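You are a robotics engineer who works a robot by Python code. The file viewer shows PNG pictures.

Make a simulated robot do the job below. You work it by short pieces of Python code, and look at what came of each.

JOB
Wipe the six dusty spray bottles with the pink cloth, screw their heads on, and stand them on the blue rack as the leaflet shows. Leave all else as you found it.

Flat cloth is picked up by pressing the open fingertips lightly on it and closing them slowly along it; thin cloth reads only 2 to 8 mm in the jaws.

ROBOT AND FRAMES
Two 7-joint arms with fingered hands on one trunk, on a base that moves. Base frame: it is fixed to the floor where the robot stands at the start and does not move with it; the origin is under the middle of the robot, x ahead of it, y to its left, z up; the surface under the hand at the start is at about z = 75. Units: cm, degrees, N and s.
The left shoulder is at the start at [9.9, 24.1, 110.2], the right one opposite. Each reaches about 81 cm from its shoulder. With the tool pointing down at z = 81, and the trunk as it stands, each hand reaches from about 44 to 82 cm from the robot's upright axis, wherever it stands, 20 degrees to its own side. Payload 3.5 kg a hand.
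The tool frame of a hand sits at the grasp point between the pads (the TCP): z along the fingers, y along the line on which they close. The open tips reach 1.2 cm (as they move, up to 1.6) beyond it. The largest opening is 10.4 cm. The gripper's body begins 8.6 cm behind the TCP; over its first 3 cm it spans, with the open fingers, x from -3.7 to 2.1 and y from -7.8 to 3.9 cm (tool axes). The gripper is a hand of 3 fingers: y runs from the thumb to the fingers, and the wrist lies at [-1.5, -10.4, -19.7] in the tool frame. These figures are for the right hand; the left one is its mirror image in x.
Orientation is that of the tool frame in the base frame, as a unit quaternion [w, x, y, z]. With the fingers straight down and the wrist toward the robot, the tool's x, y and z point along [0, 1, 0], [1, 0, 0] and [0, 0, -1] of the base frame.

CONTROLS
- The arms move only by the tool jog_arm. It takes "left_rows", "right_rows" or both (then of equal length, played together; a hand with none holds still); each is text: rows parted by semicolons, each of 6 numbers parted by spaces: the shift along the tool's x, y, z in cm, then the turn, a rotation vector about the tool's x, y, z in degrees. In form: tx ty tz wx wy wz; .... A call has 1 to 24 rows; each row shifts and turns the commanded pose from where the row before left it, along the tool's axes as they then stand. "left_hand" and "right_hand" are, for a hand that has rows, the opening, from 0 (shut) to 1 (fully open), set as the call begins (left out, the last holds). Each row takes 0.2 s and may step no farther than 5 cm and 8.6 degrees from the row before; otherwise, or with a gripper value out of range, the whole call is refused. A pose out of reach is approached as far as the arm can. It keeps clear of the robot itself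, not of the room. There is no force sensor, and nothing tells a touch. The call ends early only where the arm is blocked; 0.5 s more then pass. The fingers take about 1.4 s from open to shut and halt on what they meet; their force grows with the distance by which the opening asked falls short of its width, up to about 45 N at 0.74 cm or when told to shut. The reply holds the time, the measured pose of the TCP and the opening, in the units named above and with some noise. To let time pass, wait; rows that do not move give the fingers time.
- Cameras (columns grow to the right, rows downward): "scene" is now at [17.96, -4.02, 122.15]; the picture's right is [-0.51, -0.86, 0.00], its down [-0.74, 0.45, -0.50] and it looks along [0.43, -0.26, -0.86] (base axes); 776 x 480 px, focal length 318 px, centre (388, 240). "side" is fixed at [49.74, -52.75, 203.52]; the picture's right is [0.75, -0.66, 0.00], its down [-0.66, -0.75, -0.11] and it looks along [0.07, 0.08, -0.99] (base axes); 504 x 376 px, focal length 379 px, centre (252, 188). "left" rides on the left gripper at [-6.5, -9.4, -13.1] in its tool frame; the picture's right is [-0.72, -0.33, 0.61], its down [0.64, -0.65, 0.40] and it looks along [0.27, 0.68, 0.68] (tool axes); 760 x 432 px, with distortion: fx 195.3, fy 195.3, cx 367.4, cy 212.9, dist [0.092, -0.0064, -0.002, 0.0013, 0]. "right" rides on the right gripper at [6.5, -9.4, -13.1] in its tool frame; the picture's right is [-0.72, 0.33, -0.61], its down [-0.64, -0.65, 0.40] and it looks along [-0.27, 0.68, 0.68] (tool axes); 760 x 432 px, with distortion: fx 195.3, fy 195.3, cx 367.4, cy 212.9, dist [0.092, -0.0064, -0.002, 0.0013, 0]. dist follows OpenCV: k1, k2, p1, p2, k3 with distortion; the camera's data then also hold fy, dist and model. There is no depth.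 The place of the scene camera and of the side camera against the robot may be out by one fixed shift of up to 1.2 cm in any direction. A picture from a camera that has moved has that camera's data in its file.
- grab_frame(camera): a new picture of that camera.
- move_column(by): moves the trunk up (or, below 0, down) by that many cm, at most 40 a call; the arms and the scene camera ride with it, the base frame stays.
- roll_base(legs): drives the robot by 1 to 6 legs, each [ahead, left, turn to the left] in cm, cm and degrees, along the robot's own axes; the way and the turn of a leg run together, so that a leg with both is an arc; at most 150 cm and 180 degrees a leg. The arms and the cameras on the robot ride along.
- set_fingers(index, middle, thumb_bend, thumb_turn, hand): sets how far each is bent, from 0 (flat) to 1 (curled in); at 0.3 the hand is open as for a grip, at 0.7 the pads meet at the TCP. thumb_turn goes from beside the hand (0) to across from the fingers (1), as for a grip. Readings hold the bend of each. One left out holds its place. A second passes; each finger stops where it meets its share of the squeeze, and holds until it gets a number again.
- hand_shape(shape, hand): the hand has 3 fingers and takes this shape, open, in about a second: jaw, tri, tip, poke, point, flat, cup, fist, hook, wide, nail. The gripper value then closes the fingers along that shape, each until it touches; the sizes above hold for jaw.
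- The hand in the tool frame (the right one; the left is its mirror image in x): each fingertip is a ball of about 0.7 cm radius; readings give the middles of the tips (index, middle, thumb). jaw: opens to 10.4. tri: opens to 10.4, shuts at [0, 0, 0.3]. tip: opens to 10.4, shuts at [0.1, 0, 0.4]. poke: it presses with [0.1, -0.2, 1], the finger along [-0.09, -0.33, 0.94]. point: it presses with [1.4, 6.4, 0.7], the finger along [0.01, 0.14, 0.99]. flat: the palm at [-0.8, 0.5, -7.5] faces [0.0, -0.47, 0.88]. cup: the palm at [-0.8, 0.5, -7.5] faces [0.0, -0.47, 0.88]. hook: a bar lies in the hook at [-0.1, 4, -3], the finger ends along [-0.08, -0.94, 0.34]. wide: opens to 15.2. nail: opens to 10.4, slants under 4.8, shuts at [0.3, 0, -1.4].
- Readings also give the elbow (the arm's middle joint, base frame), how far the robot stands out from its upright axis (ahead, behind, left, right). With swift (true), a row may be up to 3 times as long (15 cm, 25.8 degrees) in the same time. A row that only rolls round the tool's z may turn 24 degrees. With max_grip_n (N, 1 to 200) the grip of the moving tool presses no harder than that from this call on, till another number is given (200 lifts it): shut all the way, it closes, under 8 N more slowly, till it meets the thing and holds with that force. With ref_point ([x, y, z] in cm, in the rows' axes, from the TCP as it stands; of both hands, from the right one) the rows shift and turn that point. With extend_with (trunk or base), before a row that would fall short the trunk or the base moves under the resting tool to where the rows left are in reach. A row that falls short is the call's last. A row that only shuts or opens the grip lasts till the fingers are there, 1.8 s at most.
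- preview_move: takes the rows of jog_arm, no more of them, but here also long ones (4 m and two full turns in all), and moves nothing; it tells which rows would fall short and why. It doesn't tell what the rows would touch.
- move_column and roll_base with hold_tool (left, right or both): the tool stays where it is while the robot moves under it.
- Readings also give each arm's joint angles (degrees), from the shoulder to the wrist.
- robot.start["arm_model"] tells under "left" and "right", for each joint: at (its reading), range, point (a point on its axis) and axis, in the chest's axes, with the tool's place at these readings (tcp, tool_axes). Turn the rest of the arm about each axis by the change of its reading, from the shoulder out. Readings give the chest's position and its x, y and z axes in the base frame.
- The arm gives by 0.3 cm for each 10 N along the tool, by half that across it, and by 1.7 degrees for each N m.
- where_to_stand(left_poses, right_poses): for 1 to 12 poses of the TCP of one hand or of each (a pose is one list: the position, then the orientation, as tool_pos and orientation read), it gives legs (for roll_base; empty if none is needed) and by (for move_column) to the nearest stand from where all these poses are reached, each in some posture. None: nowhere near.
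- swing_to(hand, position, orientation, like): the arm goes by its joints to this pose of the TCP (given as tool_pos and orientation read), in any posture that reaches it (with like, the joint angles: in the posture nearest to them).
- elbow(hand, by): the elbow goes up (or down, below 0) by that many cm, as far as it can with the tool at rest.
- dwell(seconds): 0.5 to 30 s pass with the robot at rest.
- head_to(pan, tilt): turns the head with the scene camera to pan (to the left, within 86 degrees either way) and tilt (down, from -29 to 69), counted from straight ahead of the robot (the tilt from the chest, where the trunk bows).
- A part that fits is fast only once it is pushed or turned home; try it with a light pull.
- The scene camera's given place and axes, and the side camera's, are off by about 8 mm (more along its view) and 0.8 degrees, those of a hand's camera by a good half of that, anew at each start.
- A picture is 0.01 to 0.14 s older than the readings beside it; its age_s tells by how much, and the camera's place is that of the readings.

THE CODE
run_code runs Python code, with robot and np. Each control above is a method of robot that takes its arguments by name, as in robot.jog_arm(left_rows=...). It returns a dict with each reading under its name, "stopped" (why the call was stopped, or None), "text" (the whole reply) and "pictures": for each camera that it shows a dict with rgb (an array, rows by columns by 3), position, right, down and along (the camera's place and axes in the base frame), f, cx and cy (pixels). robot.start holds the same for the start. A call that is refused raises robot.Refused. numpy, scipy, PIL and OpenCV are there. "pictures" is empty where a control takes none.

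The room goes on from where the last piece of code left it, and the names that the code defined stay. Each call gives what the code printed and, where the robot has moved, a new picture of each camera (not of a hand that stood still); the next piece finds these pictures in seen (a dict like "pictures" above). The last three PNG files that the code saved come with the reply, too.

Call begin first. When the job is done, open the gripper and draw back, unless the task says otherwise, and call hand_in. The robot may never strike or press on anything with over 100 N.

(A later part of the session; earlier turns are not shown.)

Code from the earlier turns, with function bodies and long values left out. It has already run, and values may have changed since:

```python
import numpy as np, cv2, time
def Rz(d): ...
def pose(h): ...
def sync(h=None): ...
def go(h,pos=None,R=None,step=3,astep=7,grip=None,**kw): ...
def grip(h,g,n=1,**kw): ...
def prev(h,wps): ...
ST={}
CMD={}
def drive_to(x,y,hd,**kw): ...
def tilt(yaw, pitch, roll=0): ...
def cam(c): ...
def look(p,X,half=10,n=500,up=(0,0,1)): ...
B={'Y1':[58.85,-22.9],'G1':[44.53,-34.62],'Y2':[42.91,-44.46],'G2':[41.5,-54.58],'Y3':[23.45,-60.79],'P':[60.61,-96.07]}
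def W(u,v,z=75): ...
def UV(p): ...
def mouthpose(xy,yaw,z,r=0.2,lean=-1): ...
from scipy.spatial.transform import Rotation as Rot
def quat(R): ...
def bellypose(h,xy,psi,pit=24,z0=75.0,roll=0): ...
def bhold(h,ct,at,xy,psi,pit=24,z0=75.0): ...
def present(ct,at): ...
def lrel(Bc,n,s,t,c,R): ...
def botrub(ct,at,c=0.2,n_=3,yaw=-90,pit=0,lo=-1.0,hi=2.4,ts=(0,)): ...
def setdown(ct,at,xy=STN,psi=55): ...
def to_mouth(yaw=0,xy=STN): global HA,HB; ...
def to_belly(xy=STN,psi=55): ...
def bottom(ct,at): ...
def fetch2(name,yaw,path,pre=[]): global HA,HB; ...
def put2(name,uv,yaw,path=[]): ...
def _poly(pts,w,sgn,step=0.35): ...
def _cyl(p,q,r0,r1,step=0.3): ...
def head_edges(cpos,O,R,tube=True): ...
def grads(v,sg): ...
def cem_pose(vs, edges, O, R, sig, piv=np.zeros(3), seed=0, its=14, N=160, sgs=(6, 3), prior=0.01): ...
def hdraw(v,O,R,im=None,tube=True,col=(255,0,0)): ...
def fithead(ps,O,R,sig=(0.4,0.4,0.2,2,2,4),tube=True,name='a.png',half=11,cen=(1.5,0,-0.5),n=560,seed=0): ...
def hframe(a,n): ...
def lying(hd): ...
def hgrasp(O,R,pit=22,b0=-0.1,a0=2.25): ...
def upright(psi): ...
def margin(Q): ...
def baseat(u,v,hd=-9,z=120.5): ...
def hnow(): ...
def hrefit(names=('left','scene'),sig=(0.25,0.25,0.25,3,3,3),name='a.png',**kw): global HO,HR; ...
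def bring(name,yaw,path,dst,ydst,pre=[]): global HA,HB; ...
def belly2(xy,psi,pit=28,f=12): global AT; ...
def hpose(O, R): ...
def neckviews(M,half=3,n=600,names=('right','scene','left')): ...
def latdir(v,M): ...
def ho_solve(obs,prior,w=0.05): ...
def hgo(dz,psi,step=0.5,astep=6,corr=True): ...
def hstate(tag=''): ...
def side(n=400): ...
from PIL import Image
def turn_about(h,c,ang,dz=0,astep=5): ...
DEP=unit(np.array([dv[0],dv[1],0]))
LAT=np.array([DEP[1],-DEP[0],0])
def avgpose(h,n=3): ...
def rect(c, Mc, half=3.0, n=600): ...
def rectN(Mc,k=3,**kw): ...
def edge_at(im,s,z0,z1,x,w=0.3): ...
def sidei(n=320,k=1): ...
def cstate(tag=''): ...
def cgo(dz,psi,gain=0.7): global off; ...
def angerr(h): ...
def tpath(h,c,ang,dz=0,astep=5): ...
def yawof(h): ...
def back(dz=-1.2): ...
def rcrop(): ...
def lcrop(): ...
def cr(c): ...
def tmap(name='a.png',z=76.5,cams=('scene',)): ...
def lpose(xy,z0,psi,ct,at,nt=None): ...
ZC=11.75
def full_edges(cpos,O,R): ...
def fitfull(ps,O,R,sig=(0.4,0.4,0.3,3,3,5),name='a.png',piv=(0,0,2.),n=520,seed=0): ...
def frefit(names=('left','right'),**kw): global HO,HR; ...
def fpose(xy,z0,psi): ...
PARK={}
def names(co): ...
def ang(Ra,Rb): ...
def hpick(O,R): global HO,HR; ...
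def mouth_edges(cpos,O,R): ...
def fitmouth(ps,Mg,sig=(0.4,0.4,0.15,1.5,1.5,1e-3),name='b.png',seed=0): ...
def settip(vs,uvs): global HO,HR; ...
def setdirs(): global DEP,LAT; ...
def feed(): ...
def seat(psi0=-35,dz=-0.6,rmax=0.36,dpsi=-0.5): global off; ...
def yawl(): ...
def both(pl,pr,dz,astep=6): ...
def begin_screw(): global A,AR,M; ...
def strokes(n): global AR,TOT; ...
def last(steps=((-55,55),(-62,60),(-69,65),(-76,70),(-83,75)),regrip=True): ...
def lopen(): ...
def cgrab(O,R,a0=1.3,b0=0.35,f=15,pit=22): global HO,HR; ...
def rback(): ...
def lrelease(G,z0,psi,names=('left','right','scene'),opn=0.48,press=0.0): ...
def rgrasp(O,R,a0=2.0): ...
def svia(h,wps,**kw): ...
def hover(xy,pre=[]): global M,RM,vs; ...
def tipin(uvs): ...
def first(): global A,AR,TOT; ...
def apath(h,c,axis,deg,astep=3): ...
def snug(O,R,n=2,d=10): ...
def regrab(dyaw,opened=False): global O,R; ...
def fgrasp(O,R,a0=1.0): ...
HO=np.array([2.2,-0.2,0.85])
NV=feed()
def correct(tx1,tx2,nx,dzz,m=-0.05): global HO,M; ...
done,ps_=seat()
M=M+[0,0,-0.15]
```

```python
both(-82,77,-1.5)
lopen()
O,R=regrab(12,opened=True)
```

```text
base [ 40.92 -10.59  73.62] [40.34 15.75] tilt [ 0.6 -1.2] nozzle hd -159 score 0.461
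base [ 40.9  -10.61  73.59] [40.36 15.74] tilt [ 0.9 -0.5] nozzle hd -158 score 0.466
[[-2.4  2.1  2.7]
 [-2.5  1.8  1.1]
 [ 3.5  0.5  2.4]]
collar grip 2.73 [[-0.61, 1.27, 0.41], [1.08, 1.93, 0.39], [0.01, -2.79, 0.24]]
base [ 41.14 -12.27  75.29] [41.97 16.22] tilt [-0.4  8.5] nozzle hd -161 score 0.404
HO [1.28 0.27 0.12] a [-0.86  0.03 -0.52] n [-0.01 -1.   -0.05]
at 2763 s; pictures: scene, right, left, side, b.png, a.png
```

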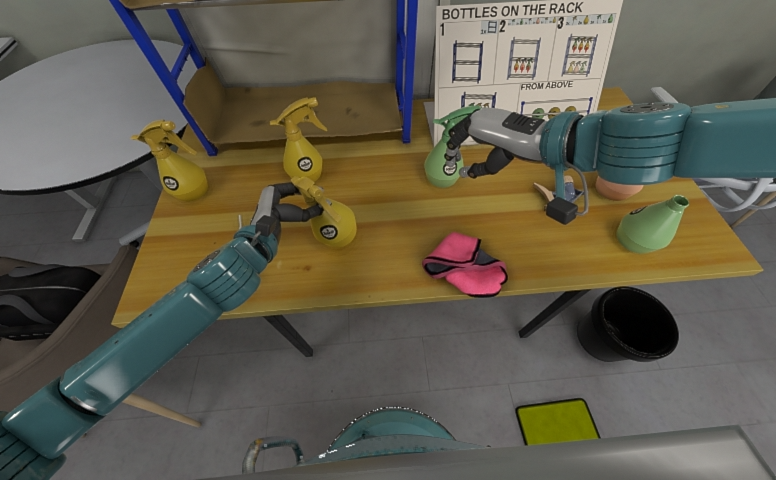

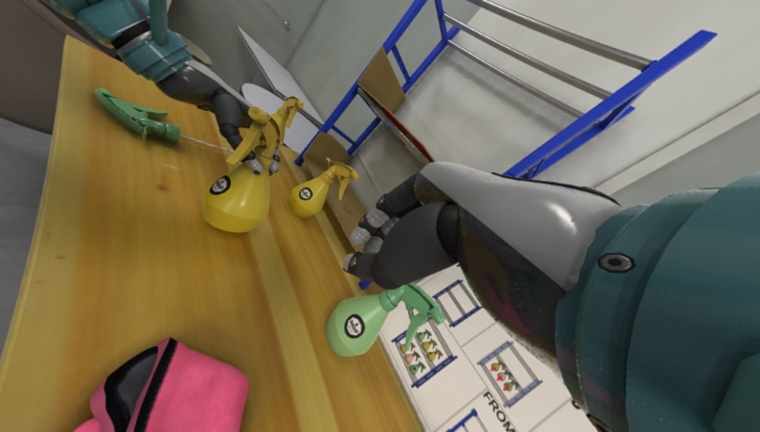

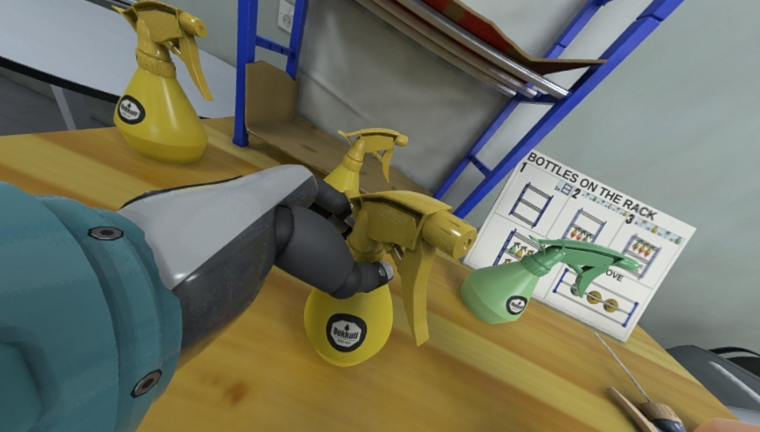

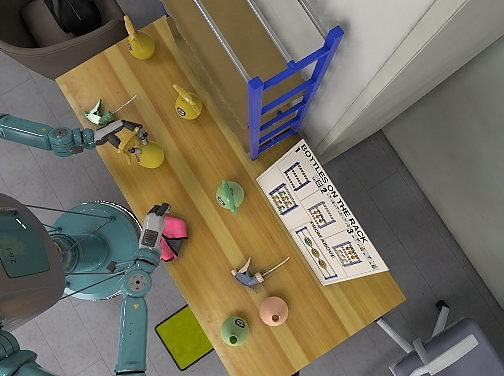

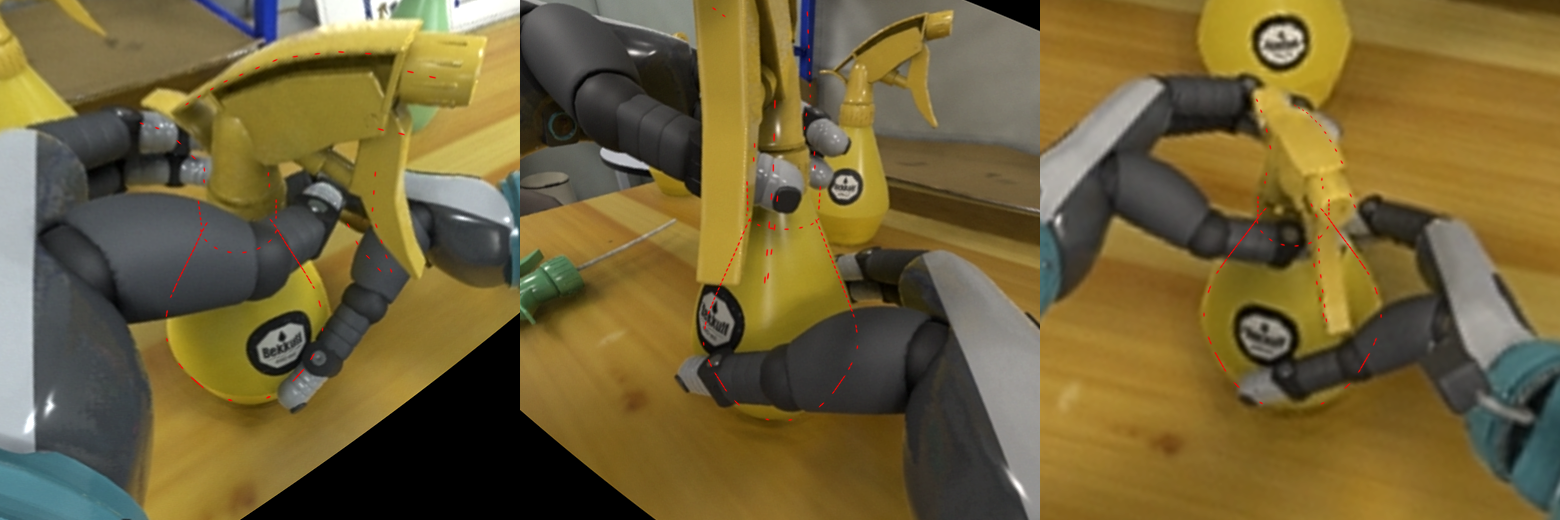

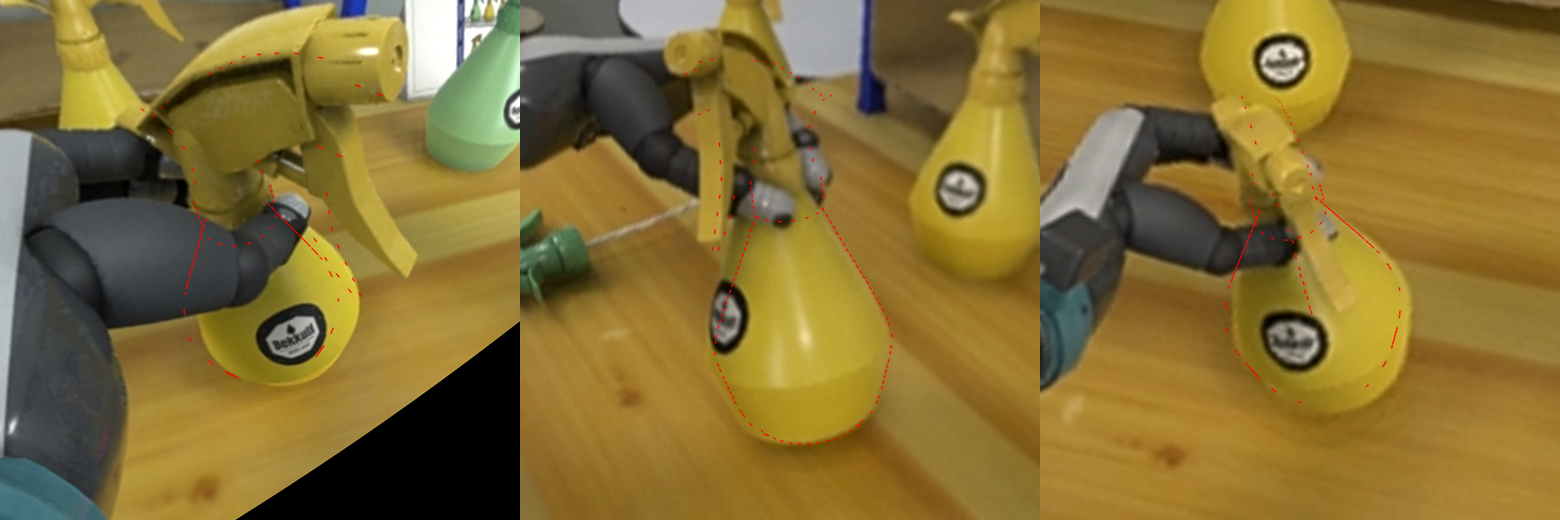

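```python
def fitbest(names,O,R,starts,sig=(0.5,0.5,0.4,4,4,6),name='a.png'):
    ps=[cam(c) if isinstance(c,str) else c for c in names]; best=None
    vs=[look(p,O+R@np.array([1,0,-2.]),12.5,520) for p in ps]
    for k,(dO,dR) in enumerate(starts):
        O1,R1,sc=cem_pose(vs,full_edges,O+dO,dR@R,sig,piv=np.array([0,0,2.]),seed=k)
        O1,R1,sc=cem_pose(vs,full_edges,O1,R1,tuple(np.array(sig)*0.5),piv=np.array([0,0,2.]),seed=k)
        if best is None or sc>best[2]: best=(O1,R1,sc)
    return fitfull(ps,best[0],best[1],sig=tuple(np.array(sig)*0.3),name=name)
rvd=lambda x,y,z: Rot.from_rotvec(np.radians([x,y,z])).as_matrix()
O,R=fitbest(('left','right','scene'),O,R,[(np.array([0,0,1.3]),rvd(-6,0,0)),(np.array([-0.5,0.3,1.3]),rvd(-8,4,0)),(np.array([0,0,1.0]),rvd(-6,6,5)),(np.array([0,0,1.5]),rvd(-4,-4,0))])
p,Rt=pose('left'); print(np.round([R.T@(p+Rt@np.array(t)-O) for t in ST['left_fingertips']],1),ST['left_finger_gap'])
```

```text
base [ 40.   -13.24  76.46] [43.1  15.25] tilt [ 1.4 14.4] nozzle hd -151 score 0.538
[[-0.9  1.7  0.5]
 [-2.1  0.9 -0.7]
 [ 1.8  0.9 -0.1]] 2.07
at 2763 s; pictures: a.png
```

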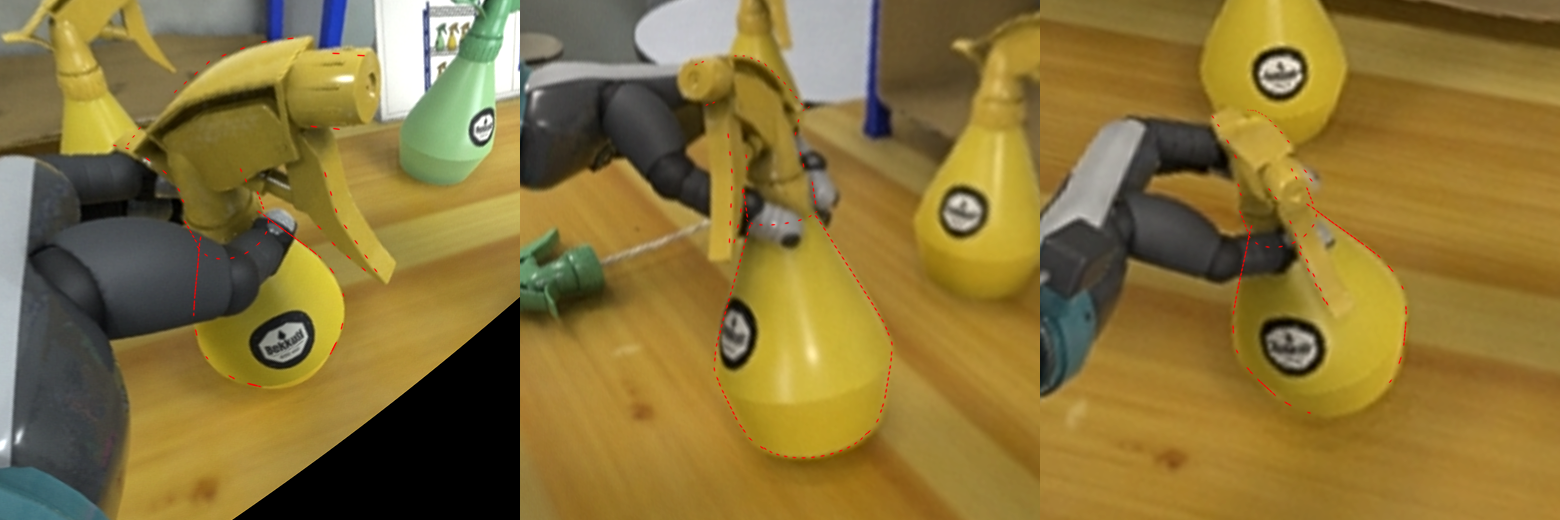

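```python
p,Rt=pose('left'); HO=Rt.T@(O-p); HR=Rt.T@R
sync('left'); G=O[:2].copy(); PS=-61
svia('left',[fpose(G,76.2,PS)],step=0.6,astep=3)
O,R=frefit(('left','right','scene'),sig=(0.3,0.3,0.2,2,2,3),name=None)
sync('left'); go('left',*fpose(G,75.5,PS),step=0.5,astep=3); go('left',*fpose(G,74.9,PS),step=0.25)
print(pose('left')[0]-CMD['left'][0])
grip('left',0.36); grip('left',0.5)
def fitstand(xy,hd,names=('left','right','scene'),z0=75.0,name='a.png',sxy=0.6,syaw=7):
    ps=[cam(c) if isinstance(c,str) else c for c in names]
    O,R=fitfull(ps,np.r_[xy[:2],z0+ZC],Rz(hd),sig=(sxy,sxy,0.04,0.3,0.3,syaw),name=None)
    O,R=fitfull(ps,O,R,sig=(sxy/2,sxy/2,0.04,0.3,0.3,syaw/2),name=name,seed=1)
    return np.r_[O[:2],z0+ZC],Rz(np.degrees(np.arctan2(R[1,0],R[0,0])))
O,R=fitstand(G,PS-90)
p,Rt=pose('left'); print(np.round([R.T@(p+Rt@np.array(t)-O) for t in ST['left_fingertips']],1))
```

```text
base [ 40.35 -10.38  76.25] [40.22 15.16] tilt [0.3 0.1] nozzle hd -150 score 0.511
HO [ 0.64 -0.43 -0.67] a [-0.81  0.1  -0.58] n [-0.18 -0.98  0.08]
[ 0.11 -0.   -0.04]
base [ 40.38 -10.2   74.95] [40.04 15.15] tilt [0.1 0.1] nozzle hd -153 score 0.520
base [ 40.4  -10.23  74.92] [40.06 15.18] tilt [0.2 0.1] nozzle hd -154 score 0.523
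[[-3.4  2.1  0.6]
 [-3.6  1.2 -0.8]
 [ 3.1  0.8 -0.4]]
at 2769 s; pictures: scene, left, side, a.png
```

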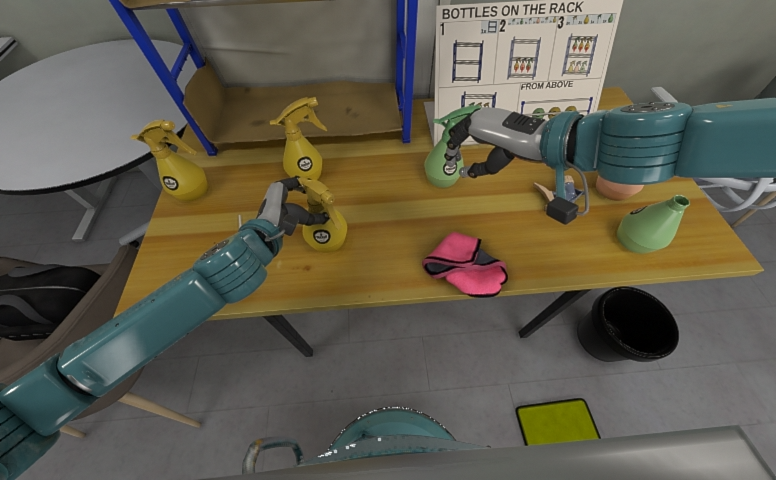

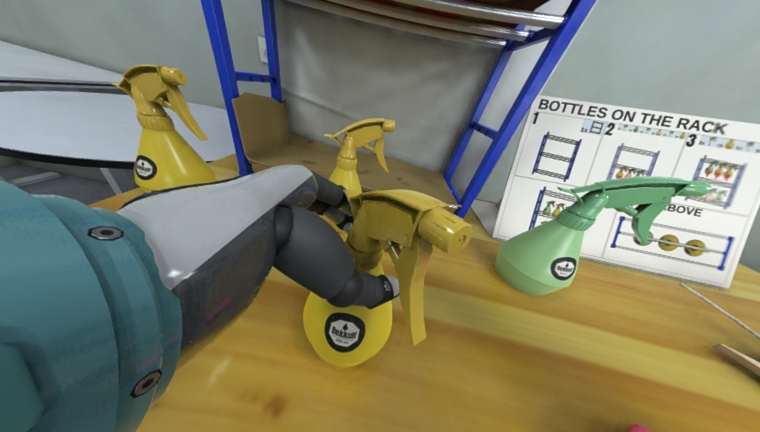

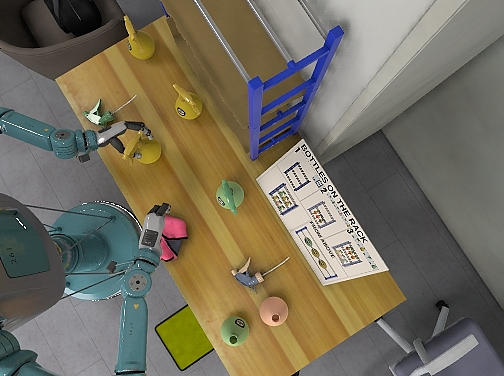

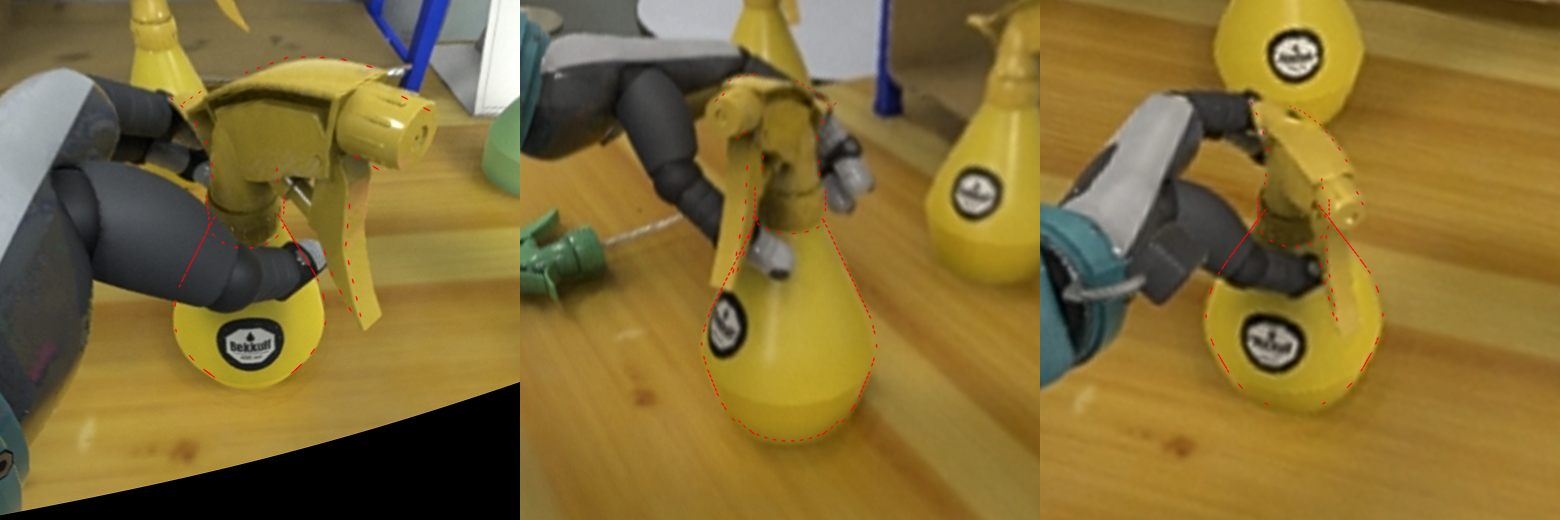

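```python
sync('left'); cgrab(O,R,a0=1.35,b0=0.1)
go('left',CMD['left'][0]+[0,0,1.5],step=0.5)
O,R=frefit(('left','right','scene'),sig=(0.3,0.3,0.2,2,2,4))
```

```text
collar grip 2.49 [[-0.58, 1.56, 0.39], [1.06, 1.72, 0.4], [-0.06, -2.34, 0.24]]
base [ 40.32 -11.78  76.35] [41.61 15.34] tilt [-2.  7.] nozzle hd -151 score 0.516
HO [ 1.41 -0.28  0.3 ] a [-0.87  0.03 -0.49] n [-0.05 -1.    0.02]
at 2773 s; pictures: scene, left, side, a.png
```

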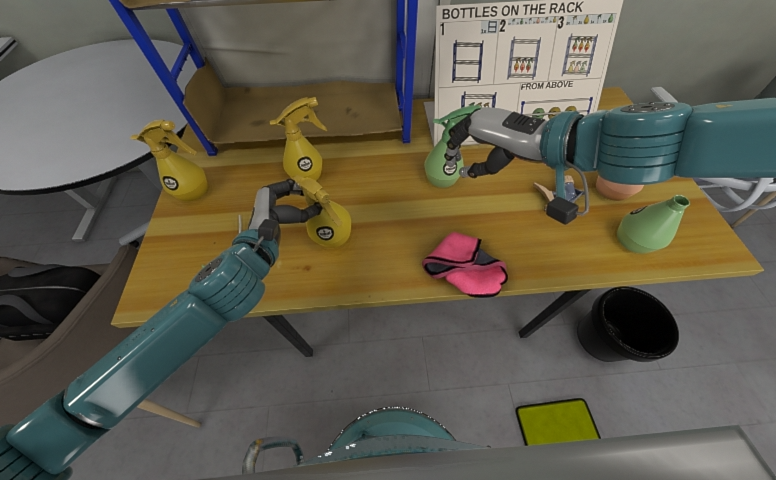

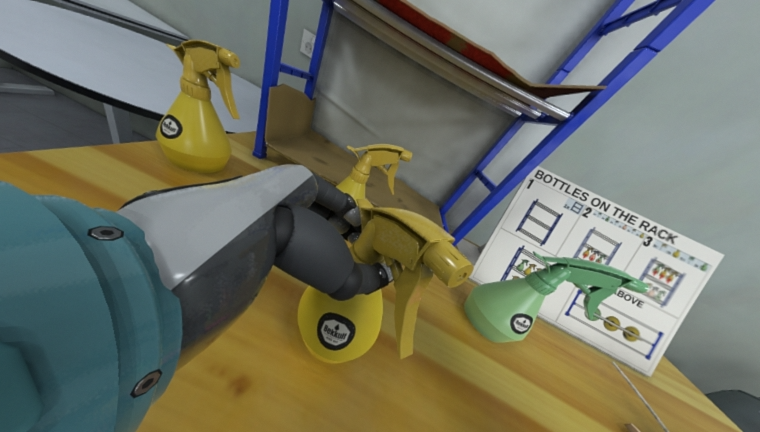

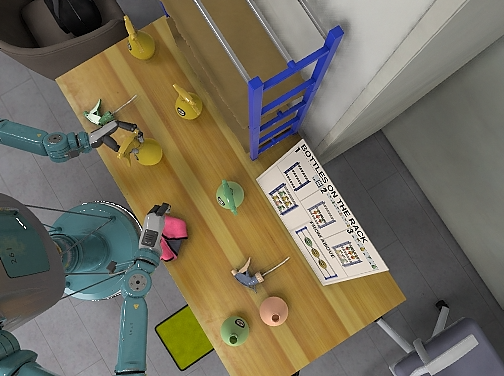

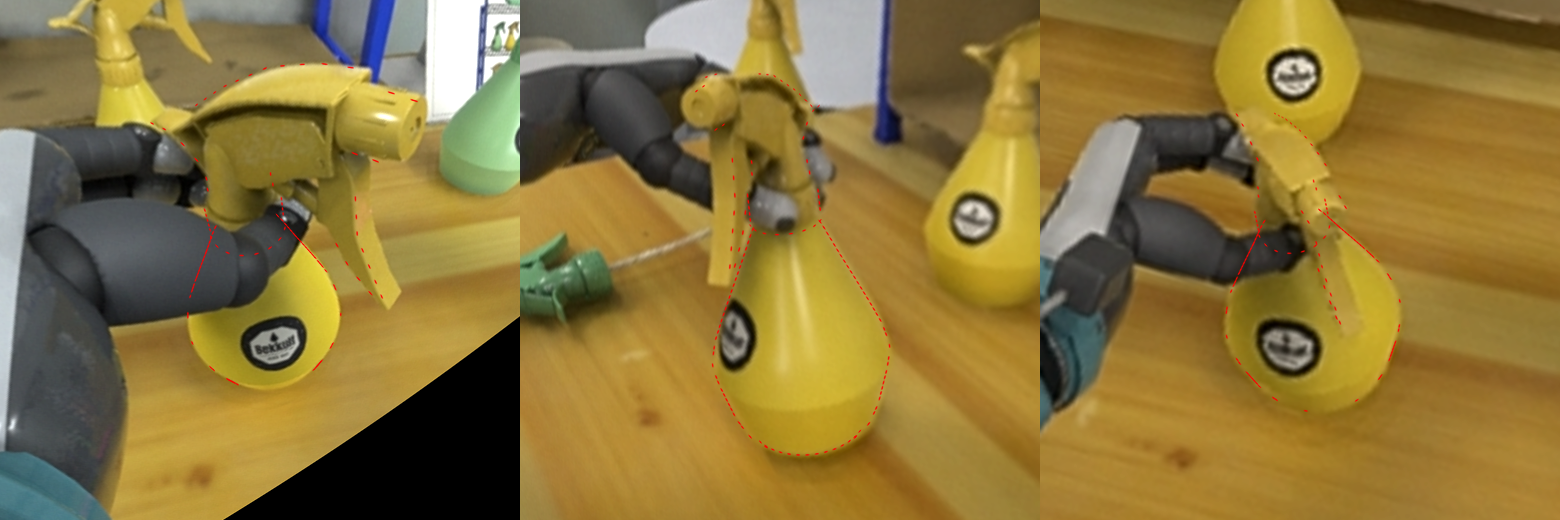

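```python
sync()
svia('left',[fpose(W(42,15),82.5,-45)],step=2.5)
go('right',W(74,10,101),tilt(20,22))
bq=W(66,-38); drive_to(bq[0],bq[1],-28)
print(UV(hnow()[0]),UV(pose('right')[0]))
bq=W(66,-31); drive_to(bq[0],bq[1],-28,hold_tool='both')
G=W(82.5,30.5)
svia('left',[fpose(W(81,20),81,-40),fpose(G,80,-25),fpose(G,76.3,-25)],step=2.5,astep=7)
print(ST['left_joint angles'],UV(pose('right')[0]))
O,R=frefit(('left','right','scene'),sig=(0.3,0.3,0.2,2,2,4))
```

```text
base [-16.17, -27.35, -28.4] None
[75.92 14.42] [104.56  -1.07]
base [-9.16, -28.95, -27.9] None
[55.8, -11.3, -66.2, 51.0, -28.5, -94.9, 166.7] [104.55  -1.07]
base [ 49.17 -54.45  76.03] [82.4  30.69] tilt [-0.5 -1.4] nozzle hd -108 score 0.448
HO [ 1.61 -0.46  0.51] a [-0.87  0.01 -0.49] n [-0.09 -0.99  0.14]
at 2784 s; pictures: scene, right, left, side, a.png
```

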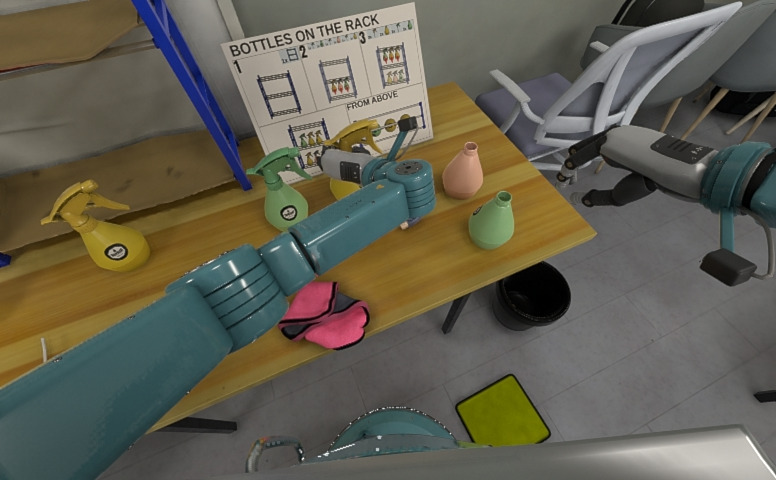

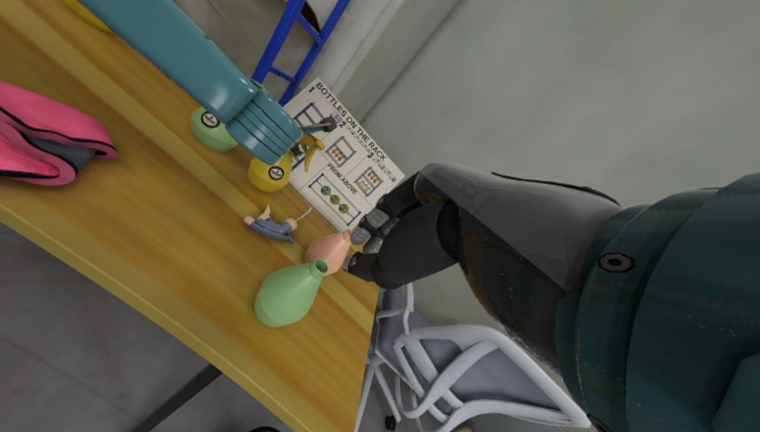

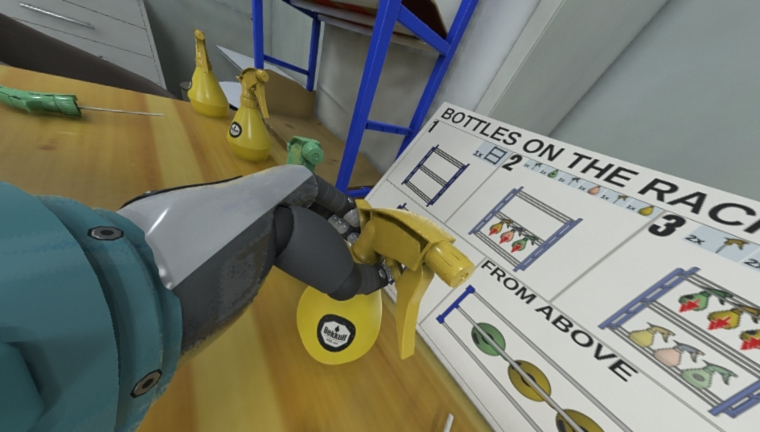

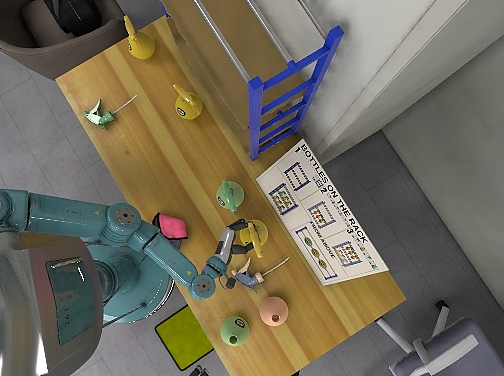

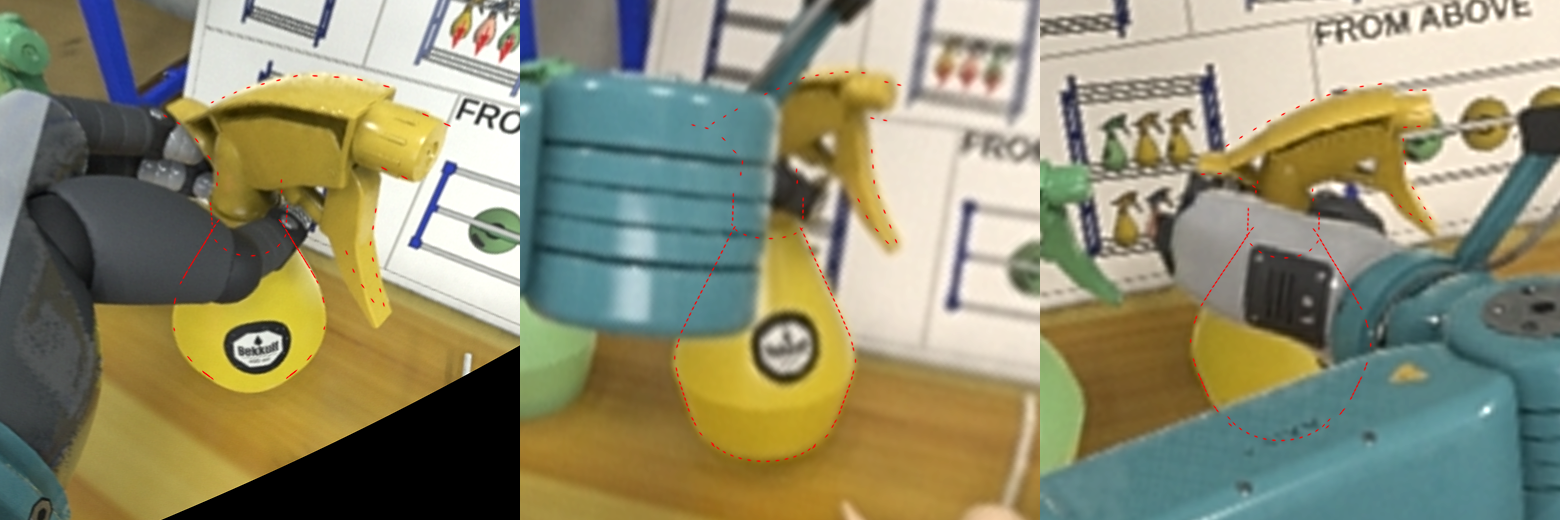

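```python
PARK['Y3']=lrelease(G,75.0,-19,names=('left','right'))
```

```text
set down err [-0.18 -0.07  0.1 ]
base [ 48.84 -53.77  75.  ] [81.77 30.26] tilt [ 1.7 -3.5] nozzle hd -116 score 0.473
tips [[-3.3  0.8  2.1]
 [-3.4 -0.2  0.6]
 [ 3.1  0.1  1.7]]
base [ 48.89 -53.74  74.91] [81.74 30.3 ] tilt [-0.3 -1.3] nozzle hd -111 score 0.572
base [ 49.06 -53.85  74.92] [81.82 30.49] tilt [-0.4 -0.8] nozzle hd -112 score 0.650
at 2792 s; pictures: scene, left, side, b.png, a.png
```

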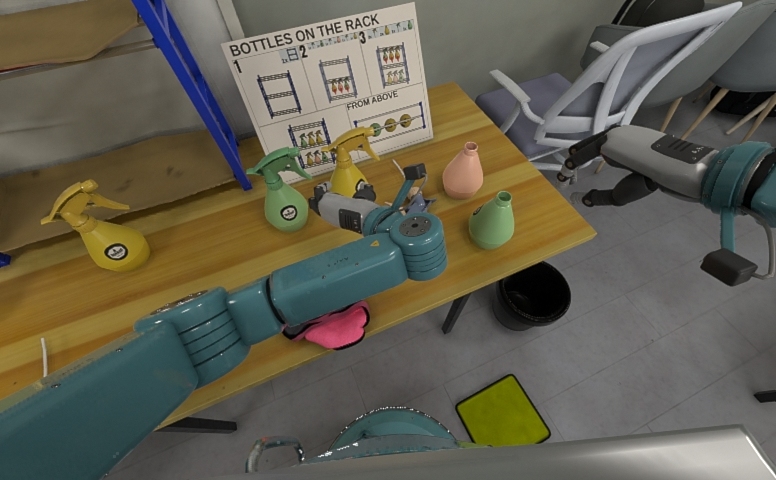

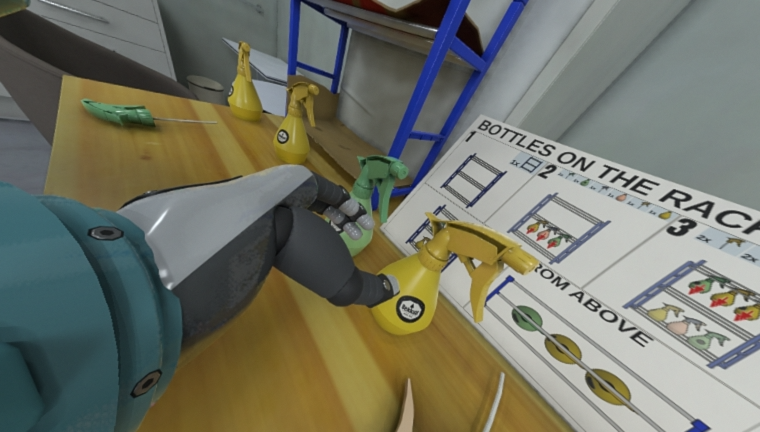

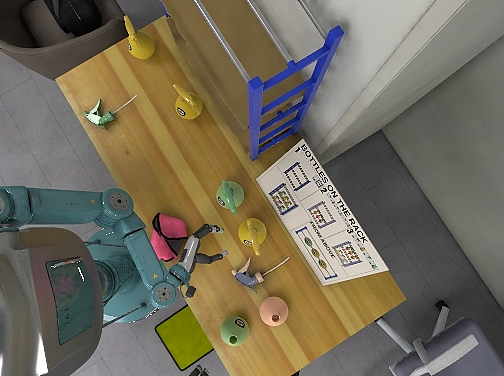

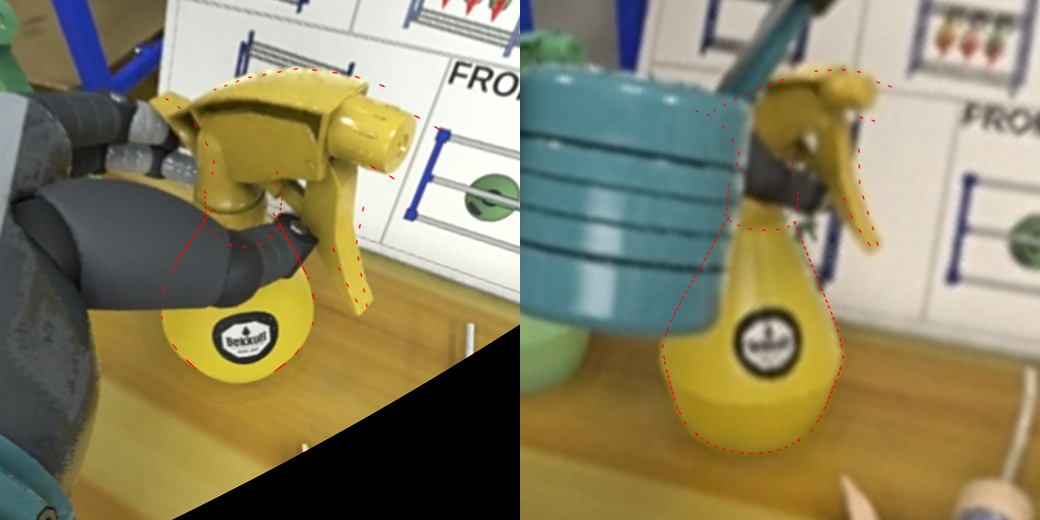

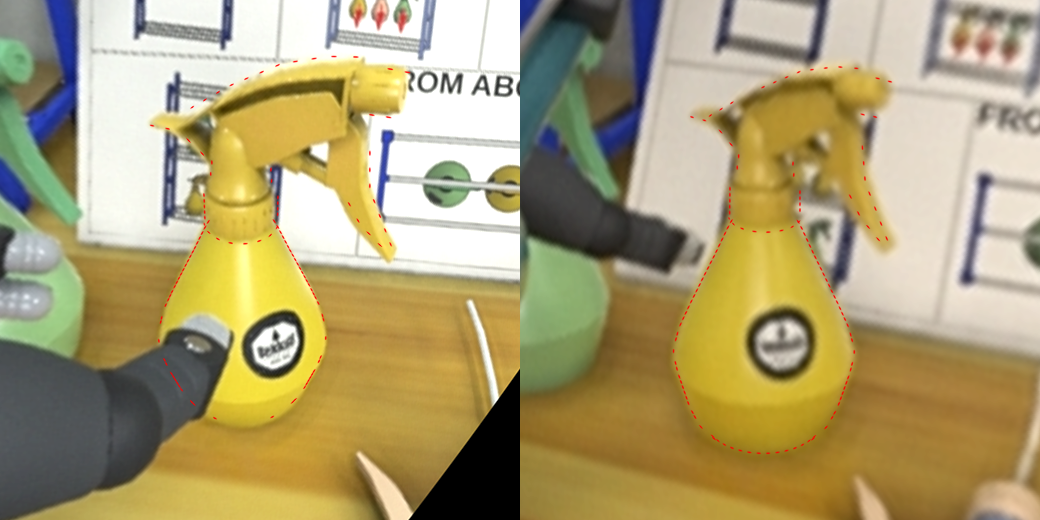

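```python
sync(); p,Rt=CMD['left']
O0=W(95.6,24.8,76.68); R0=lying(171); pg,Rg=hgrasp(O0,R0)
wps=[(p+[-3,0,8],Rt),(W(82,14,99),tilt(-20,30)),(W(90,16,95),hgrasp(O0,lying(-150))[1]),(pg+[-2,0,14],Rg)]
print(prev('left',wps+[(pg,Rg)]))
svia('left',wps,step=3,astep=8,grip=0.44); print(ST['left_joint angles'],ST['left_elbow'])
va=cam('left'); S0=cam('scene')
O,R=fithead([va,cam('right'),S0],O0,R0,sig=(0.7,0.7,0.15,2,2,5))
```

```text
every row is in reach
left fingertips at the last pose, as now bent (base frame): [[38.3, -69.4, 76.3], [39.7, -69.6, 77.1], [39.8, -63.0, 76.2]]
[71.0, 1.0, -73.6, 70.6, 40.4, -51.2, -8.8] [30.79, -25.45, 107.5]
head [ 41.78 -66.71  76.78] a [-0.98  0.17 -0.07] n [ 0.17  0.98 -0.05] score 0.638
at 2798 s; pictures: scene, left, side, a.png
```

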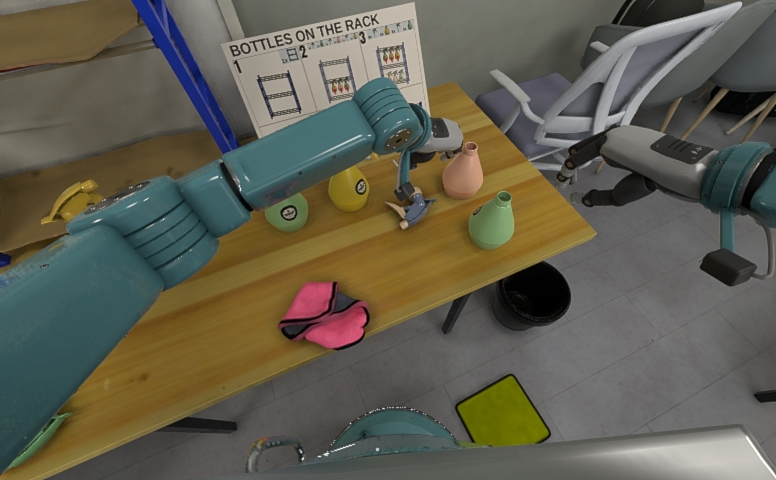

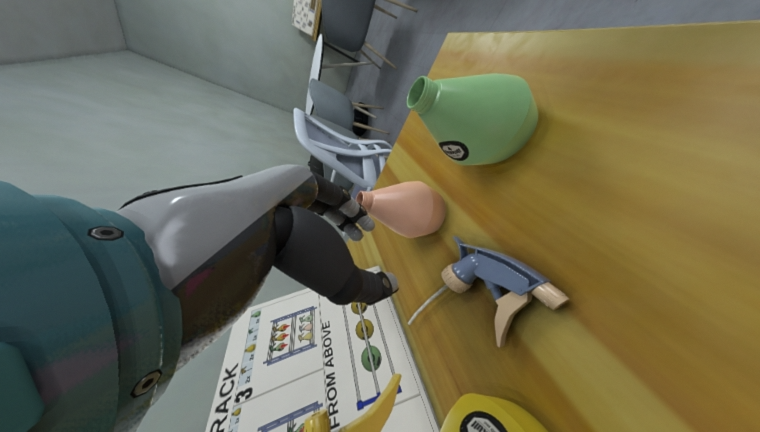

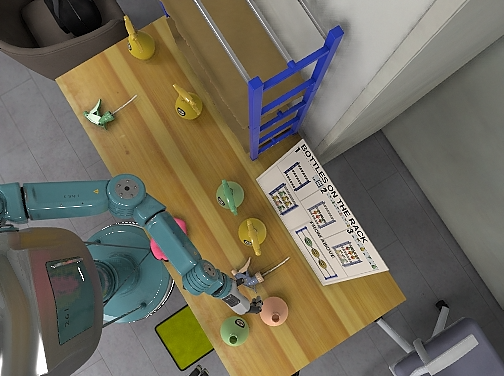

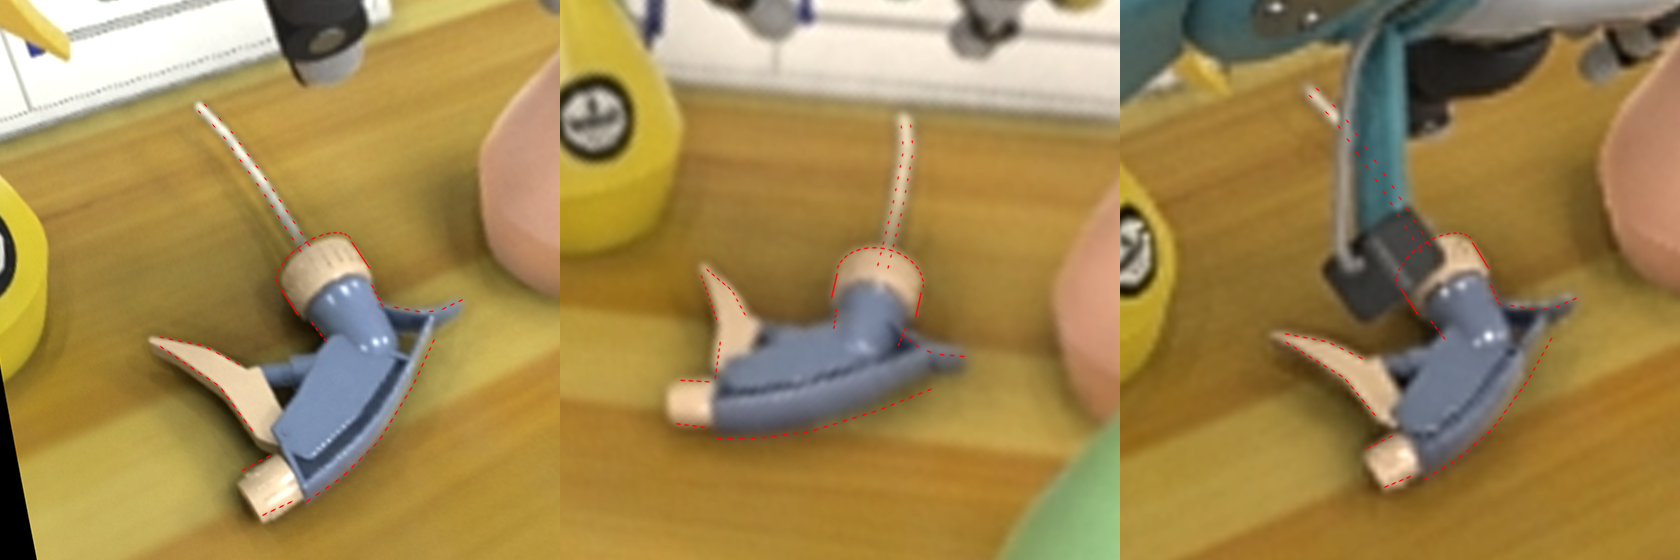

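```python
pg,Rg=hgrasp(O,R); svia('left',[(pg+[0,0,6],Rg)],step=2.5)
O,R=fithead([cam('left'),va,S0],O,R,sig=(0.3,0.3,0.1,1,1,2),seed=1,name='b.png')
v=hpick(O,R)
HO=np.array([2.2,-0.2,0.7]); HR=hframe(np.array([-0.94,-0.06,-0.33]),np.array([0.07,-1,0.02]))
sync(); p,Rt=CMD['left']
svia('left',[(p+[-4,0,8],Rt),(W(93,8,101),Rt)],step=3)
```

```text
head [ 41.88 -66.76  76.57] a [-0.98  0.17 -0.06] n [ 0.17  0.98 -0.06] score 0.638
err [-0.24  0.09 -0.07]
gap 3.47 [[-0.63, 2.26, 0.35], [1.09, 2.41, 0.31], [0.01, -2.54, 0.36]] [2.31 0.03 0.97] [-0.93  0.01 -0.37]
gap 2.37
at 2808 s; pictures: scene, left, side, b.png
```

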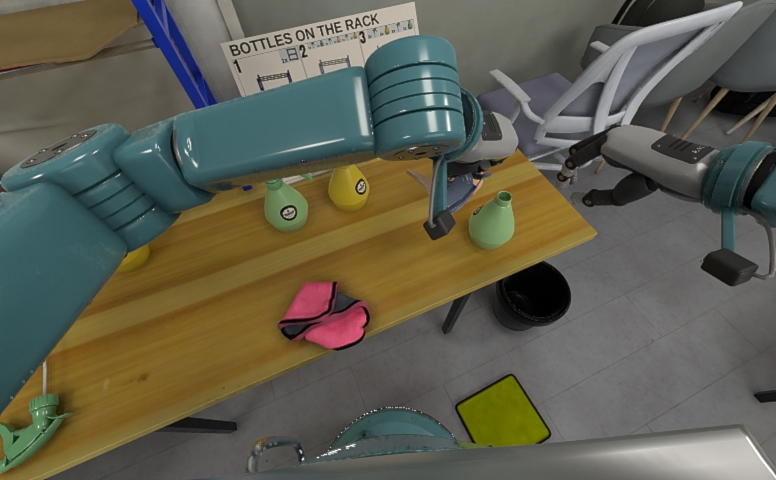

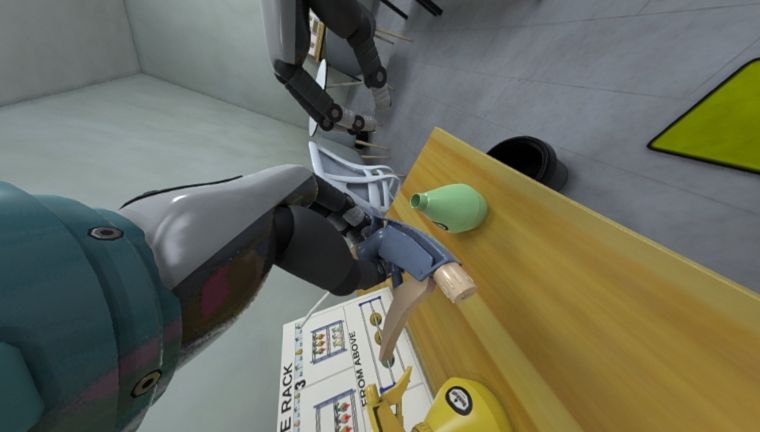

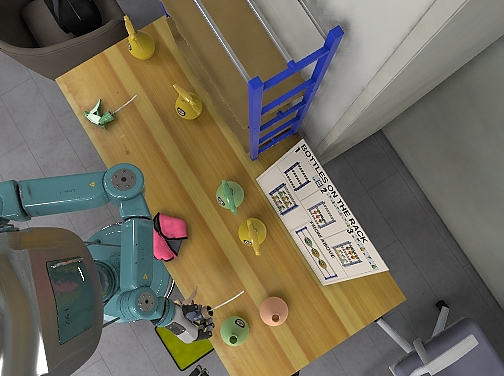

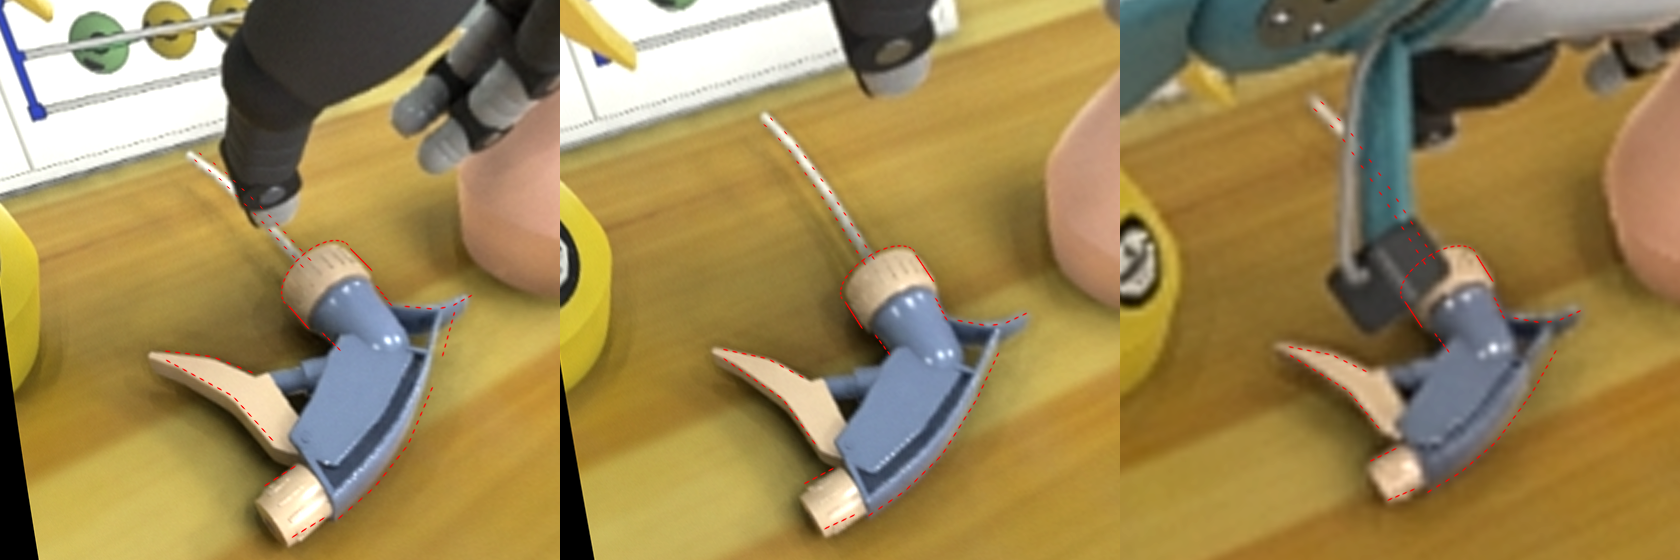

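```python
bq=W(65,-31); drive_to(bq[0],bq[1],-9)
sync(); p,Rt=CMD['left']; print(UV(p),UV(pose('right')[0]),ST['left_joint angles'],ST['right_joint angles'])
svia('left',[(W(55,13,101),hgrasp(O,lying(-160))[1]),(W(22,15,100),hgrasp(O,lying(-110))[1])],step=3,astep=8)
print(ST['left_joint angles'],UV(B['P']))
print(prev('right',[mouthpose(B['P'],-5,93),mouthpose(B['P'],-5,87)]))
```

```text
base [-9.09, -27.62, -8.7] None
[77.77 14.31] [91.55  9.65] [80.6, 3.9, -76.3, 104.7, 39.8, -76.1, 15.8] [121.2, 98.0, -124.5, 143.6, 48.4, -32.5, 36.5]
[63.0, 87.8, -59.4, 128.3, 43.6, -64.7, 32.1] [106.88  22.74]
every row is in reach
right fingertips at the last pose, as now bent (base frame): [[40.1, -77.0, 86.8], [39.9, -78.7, 86.8], [37.7, -77.4, 87.0]]
at 2815 s; pictures: scene, right, left, side
```

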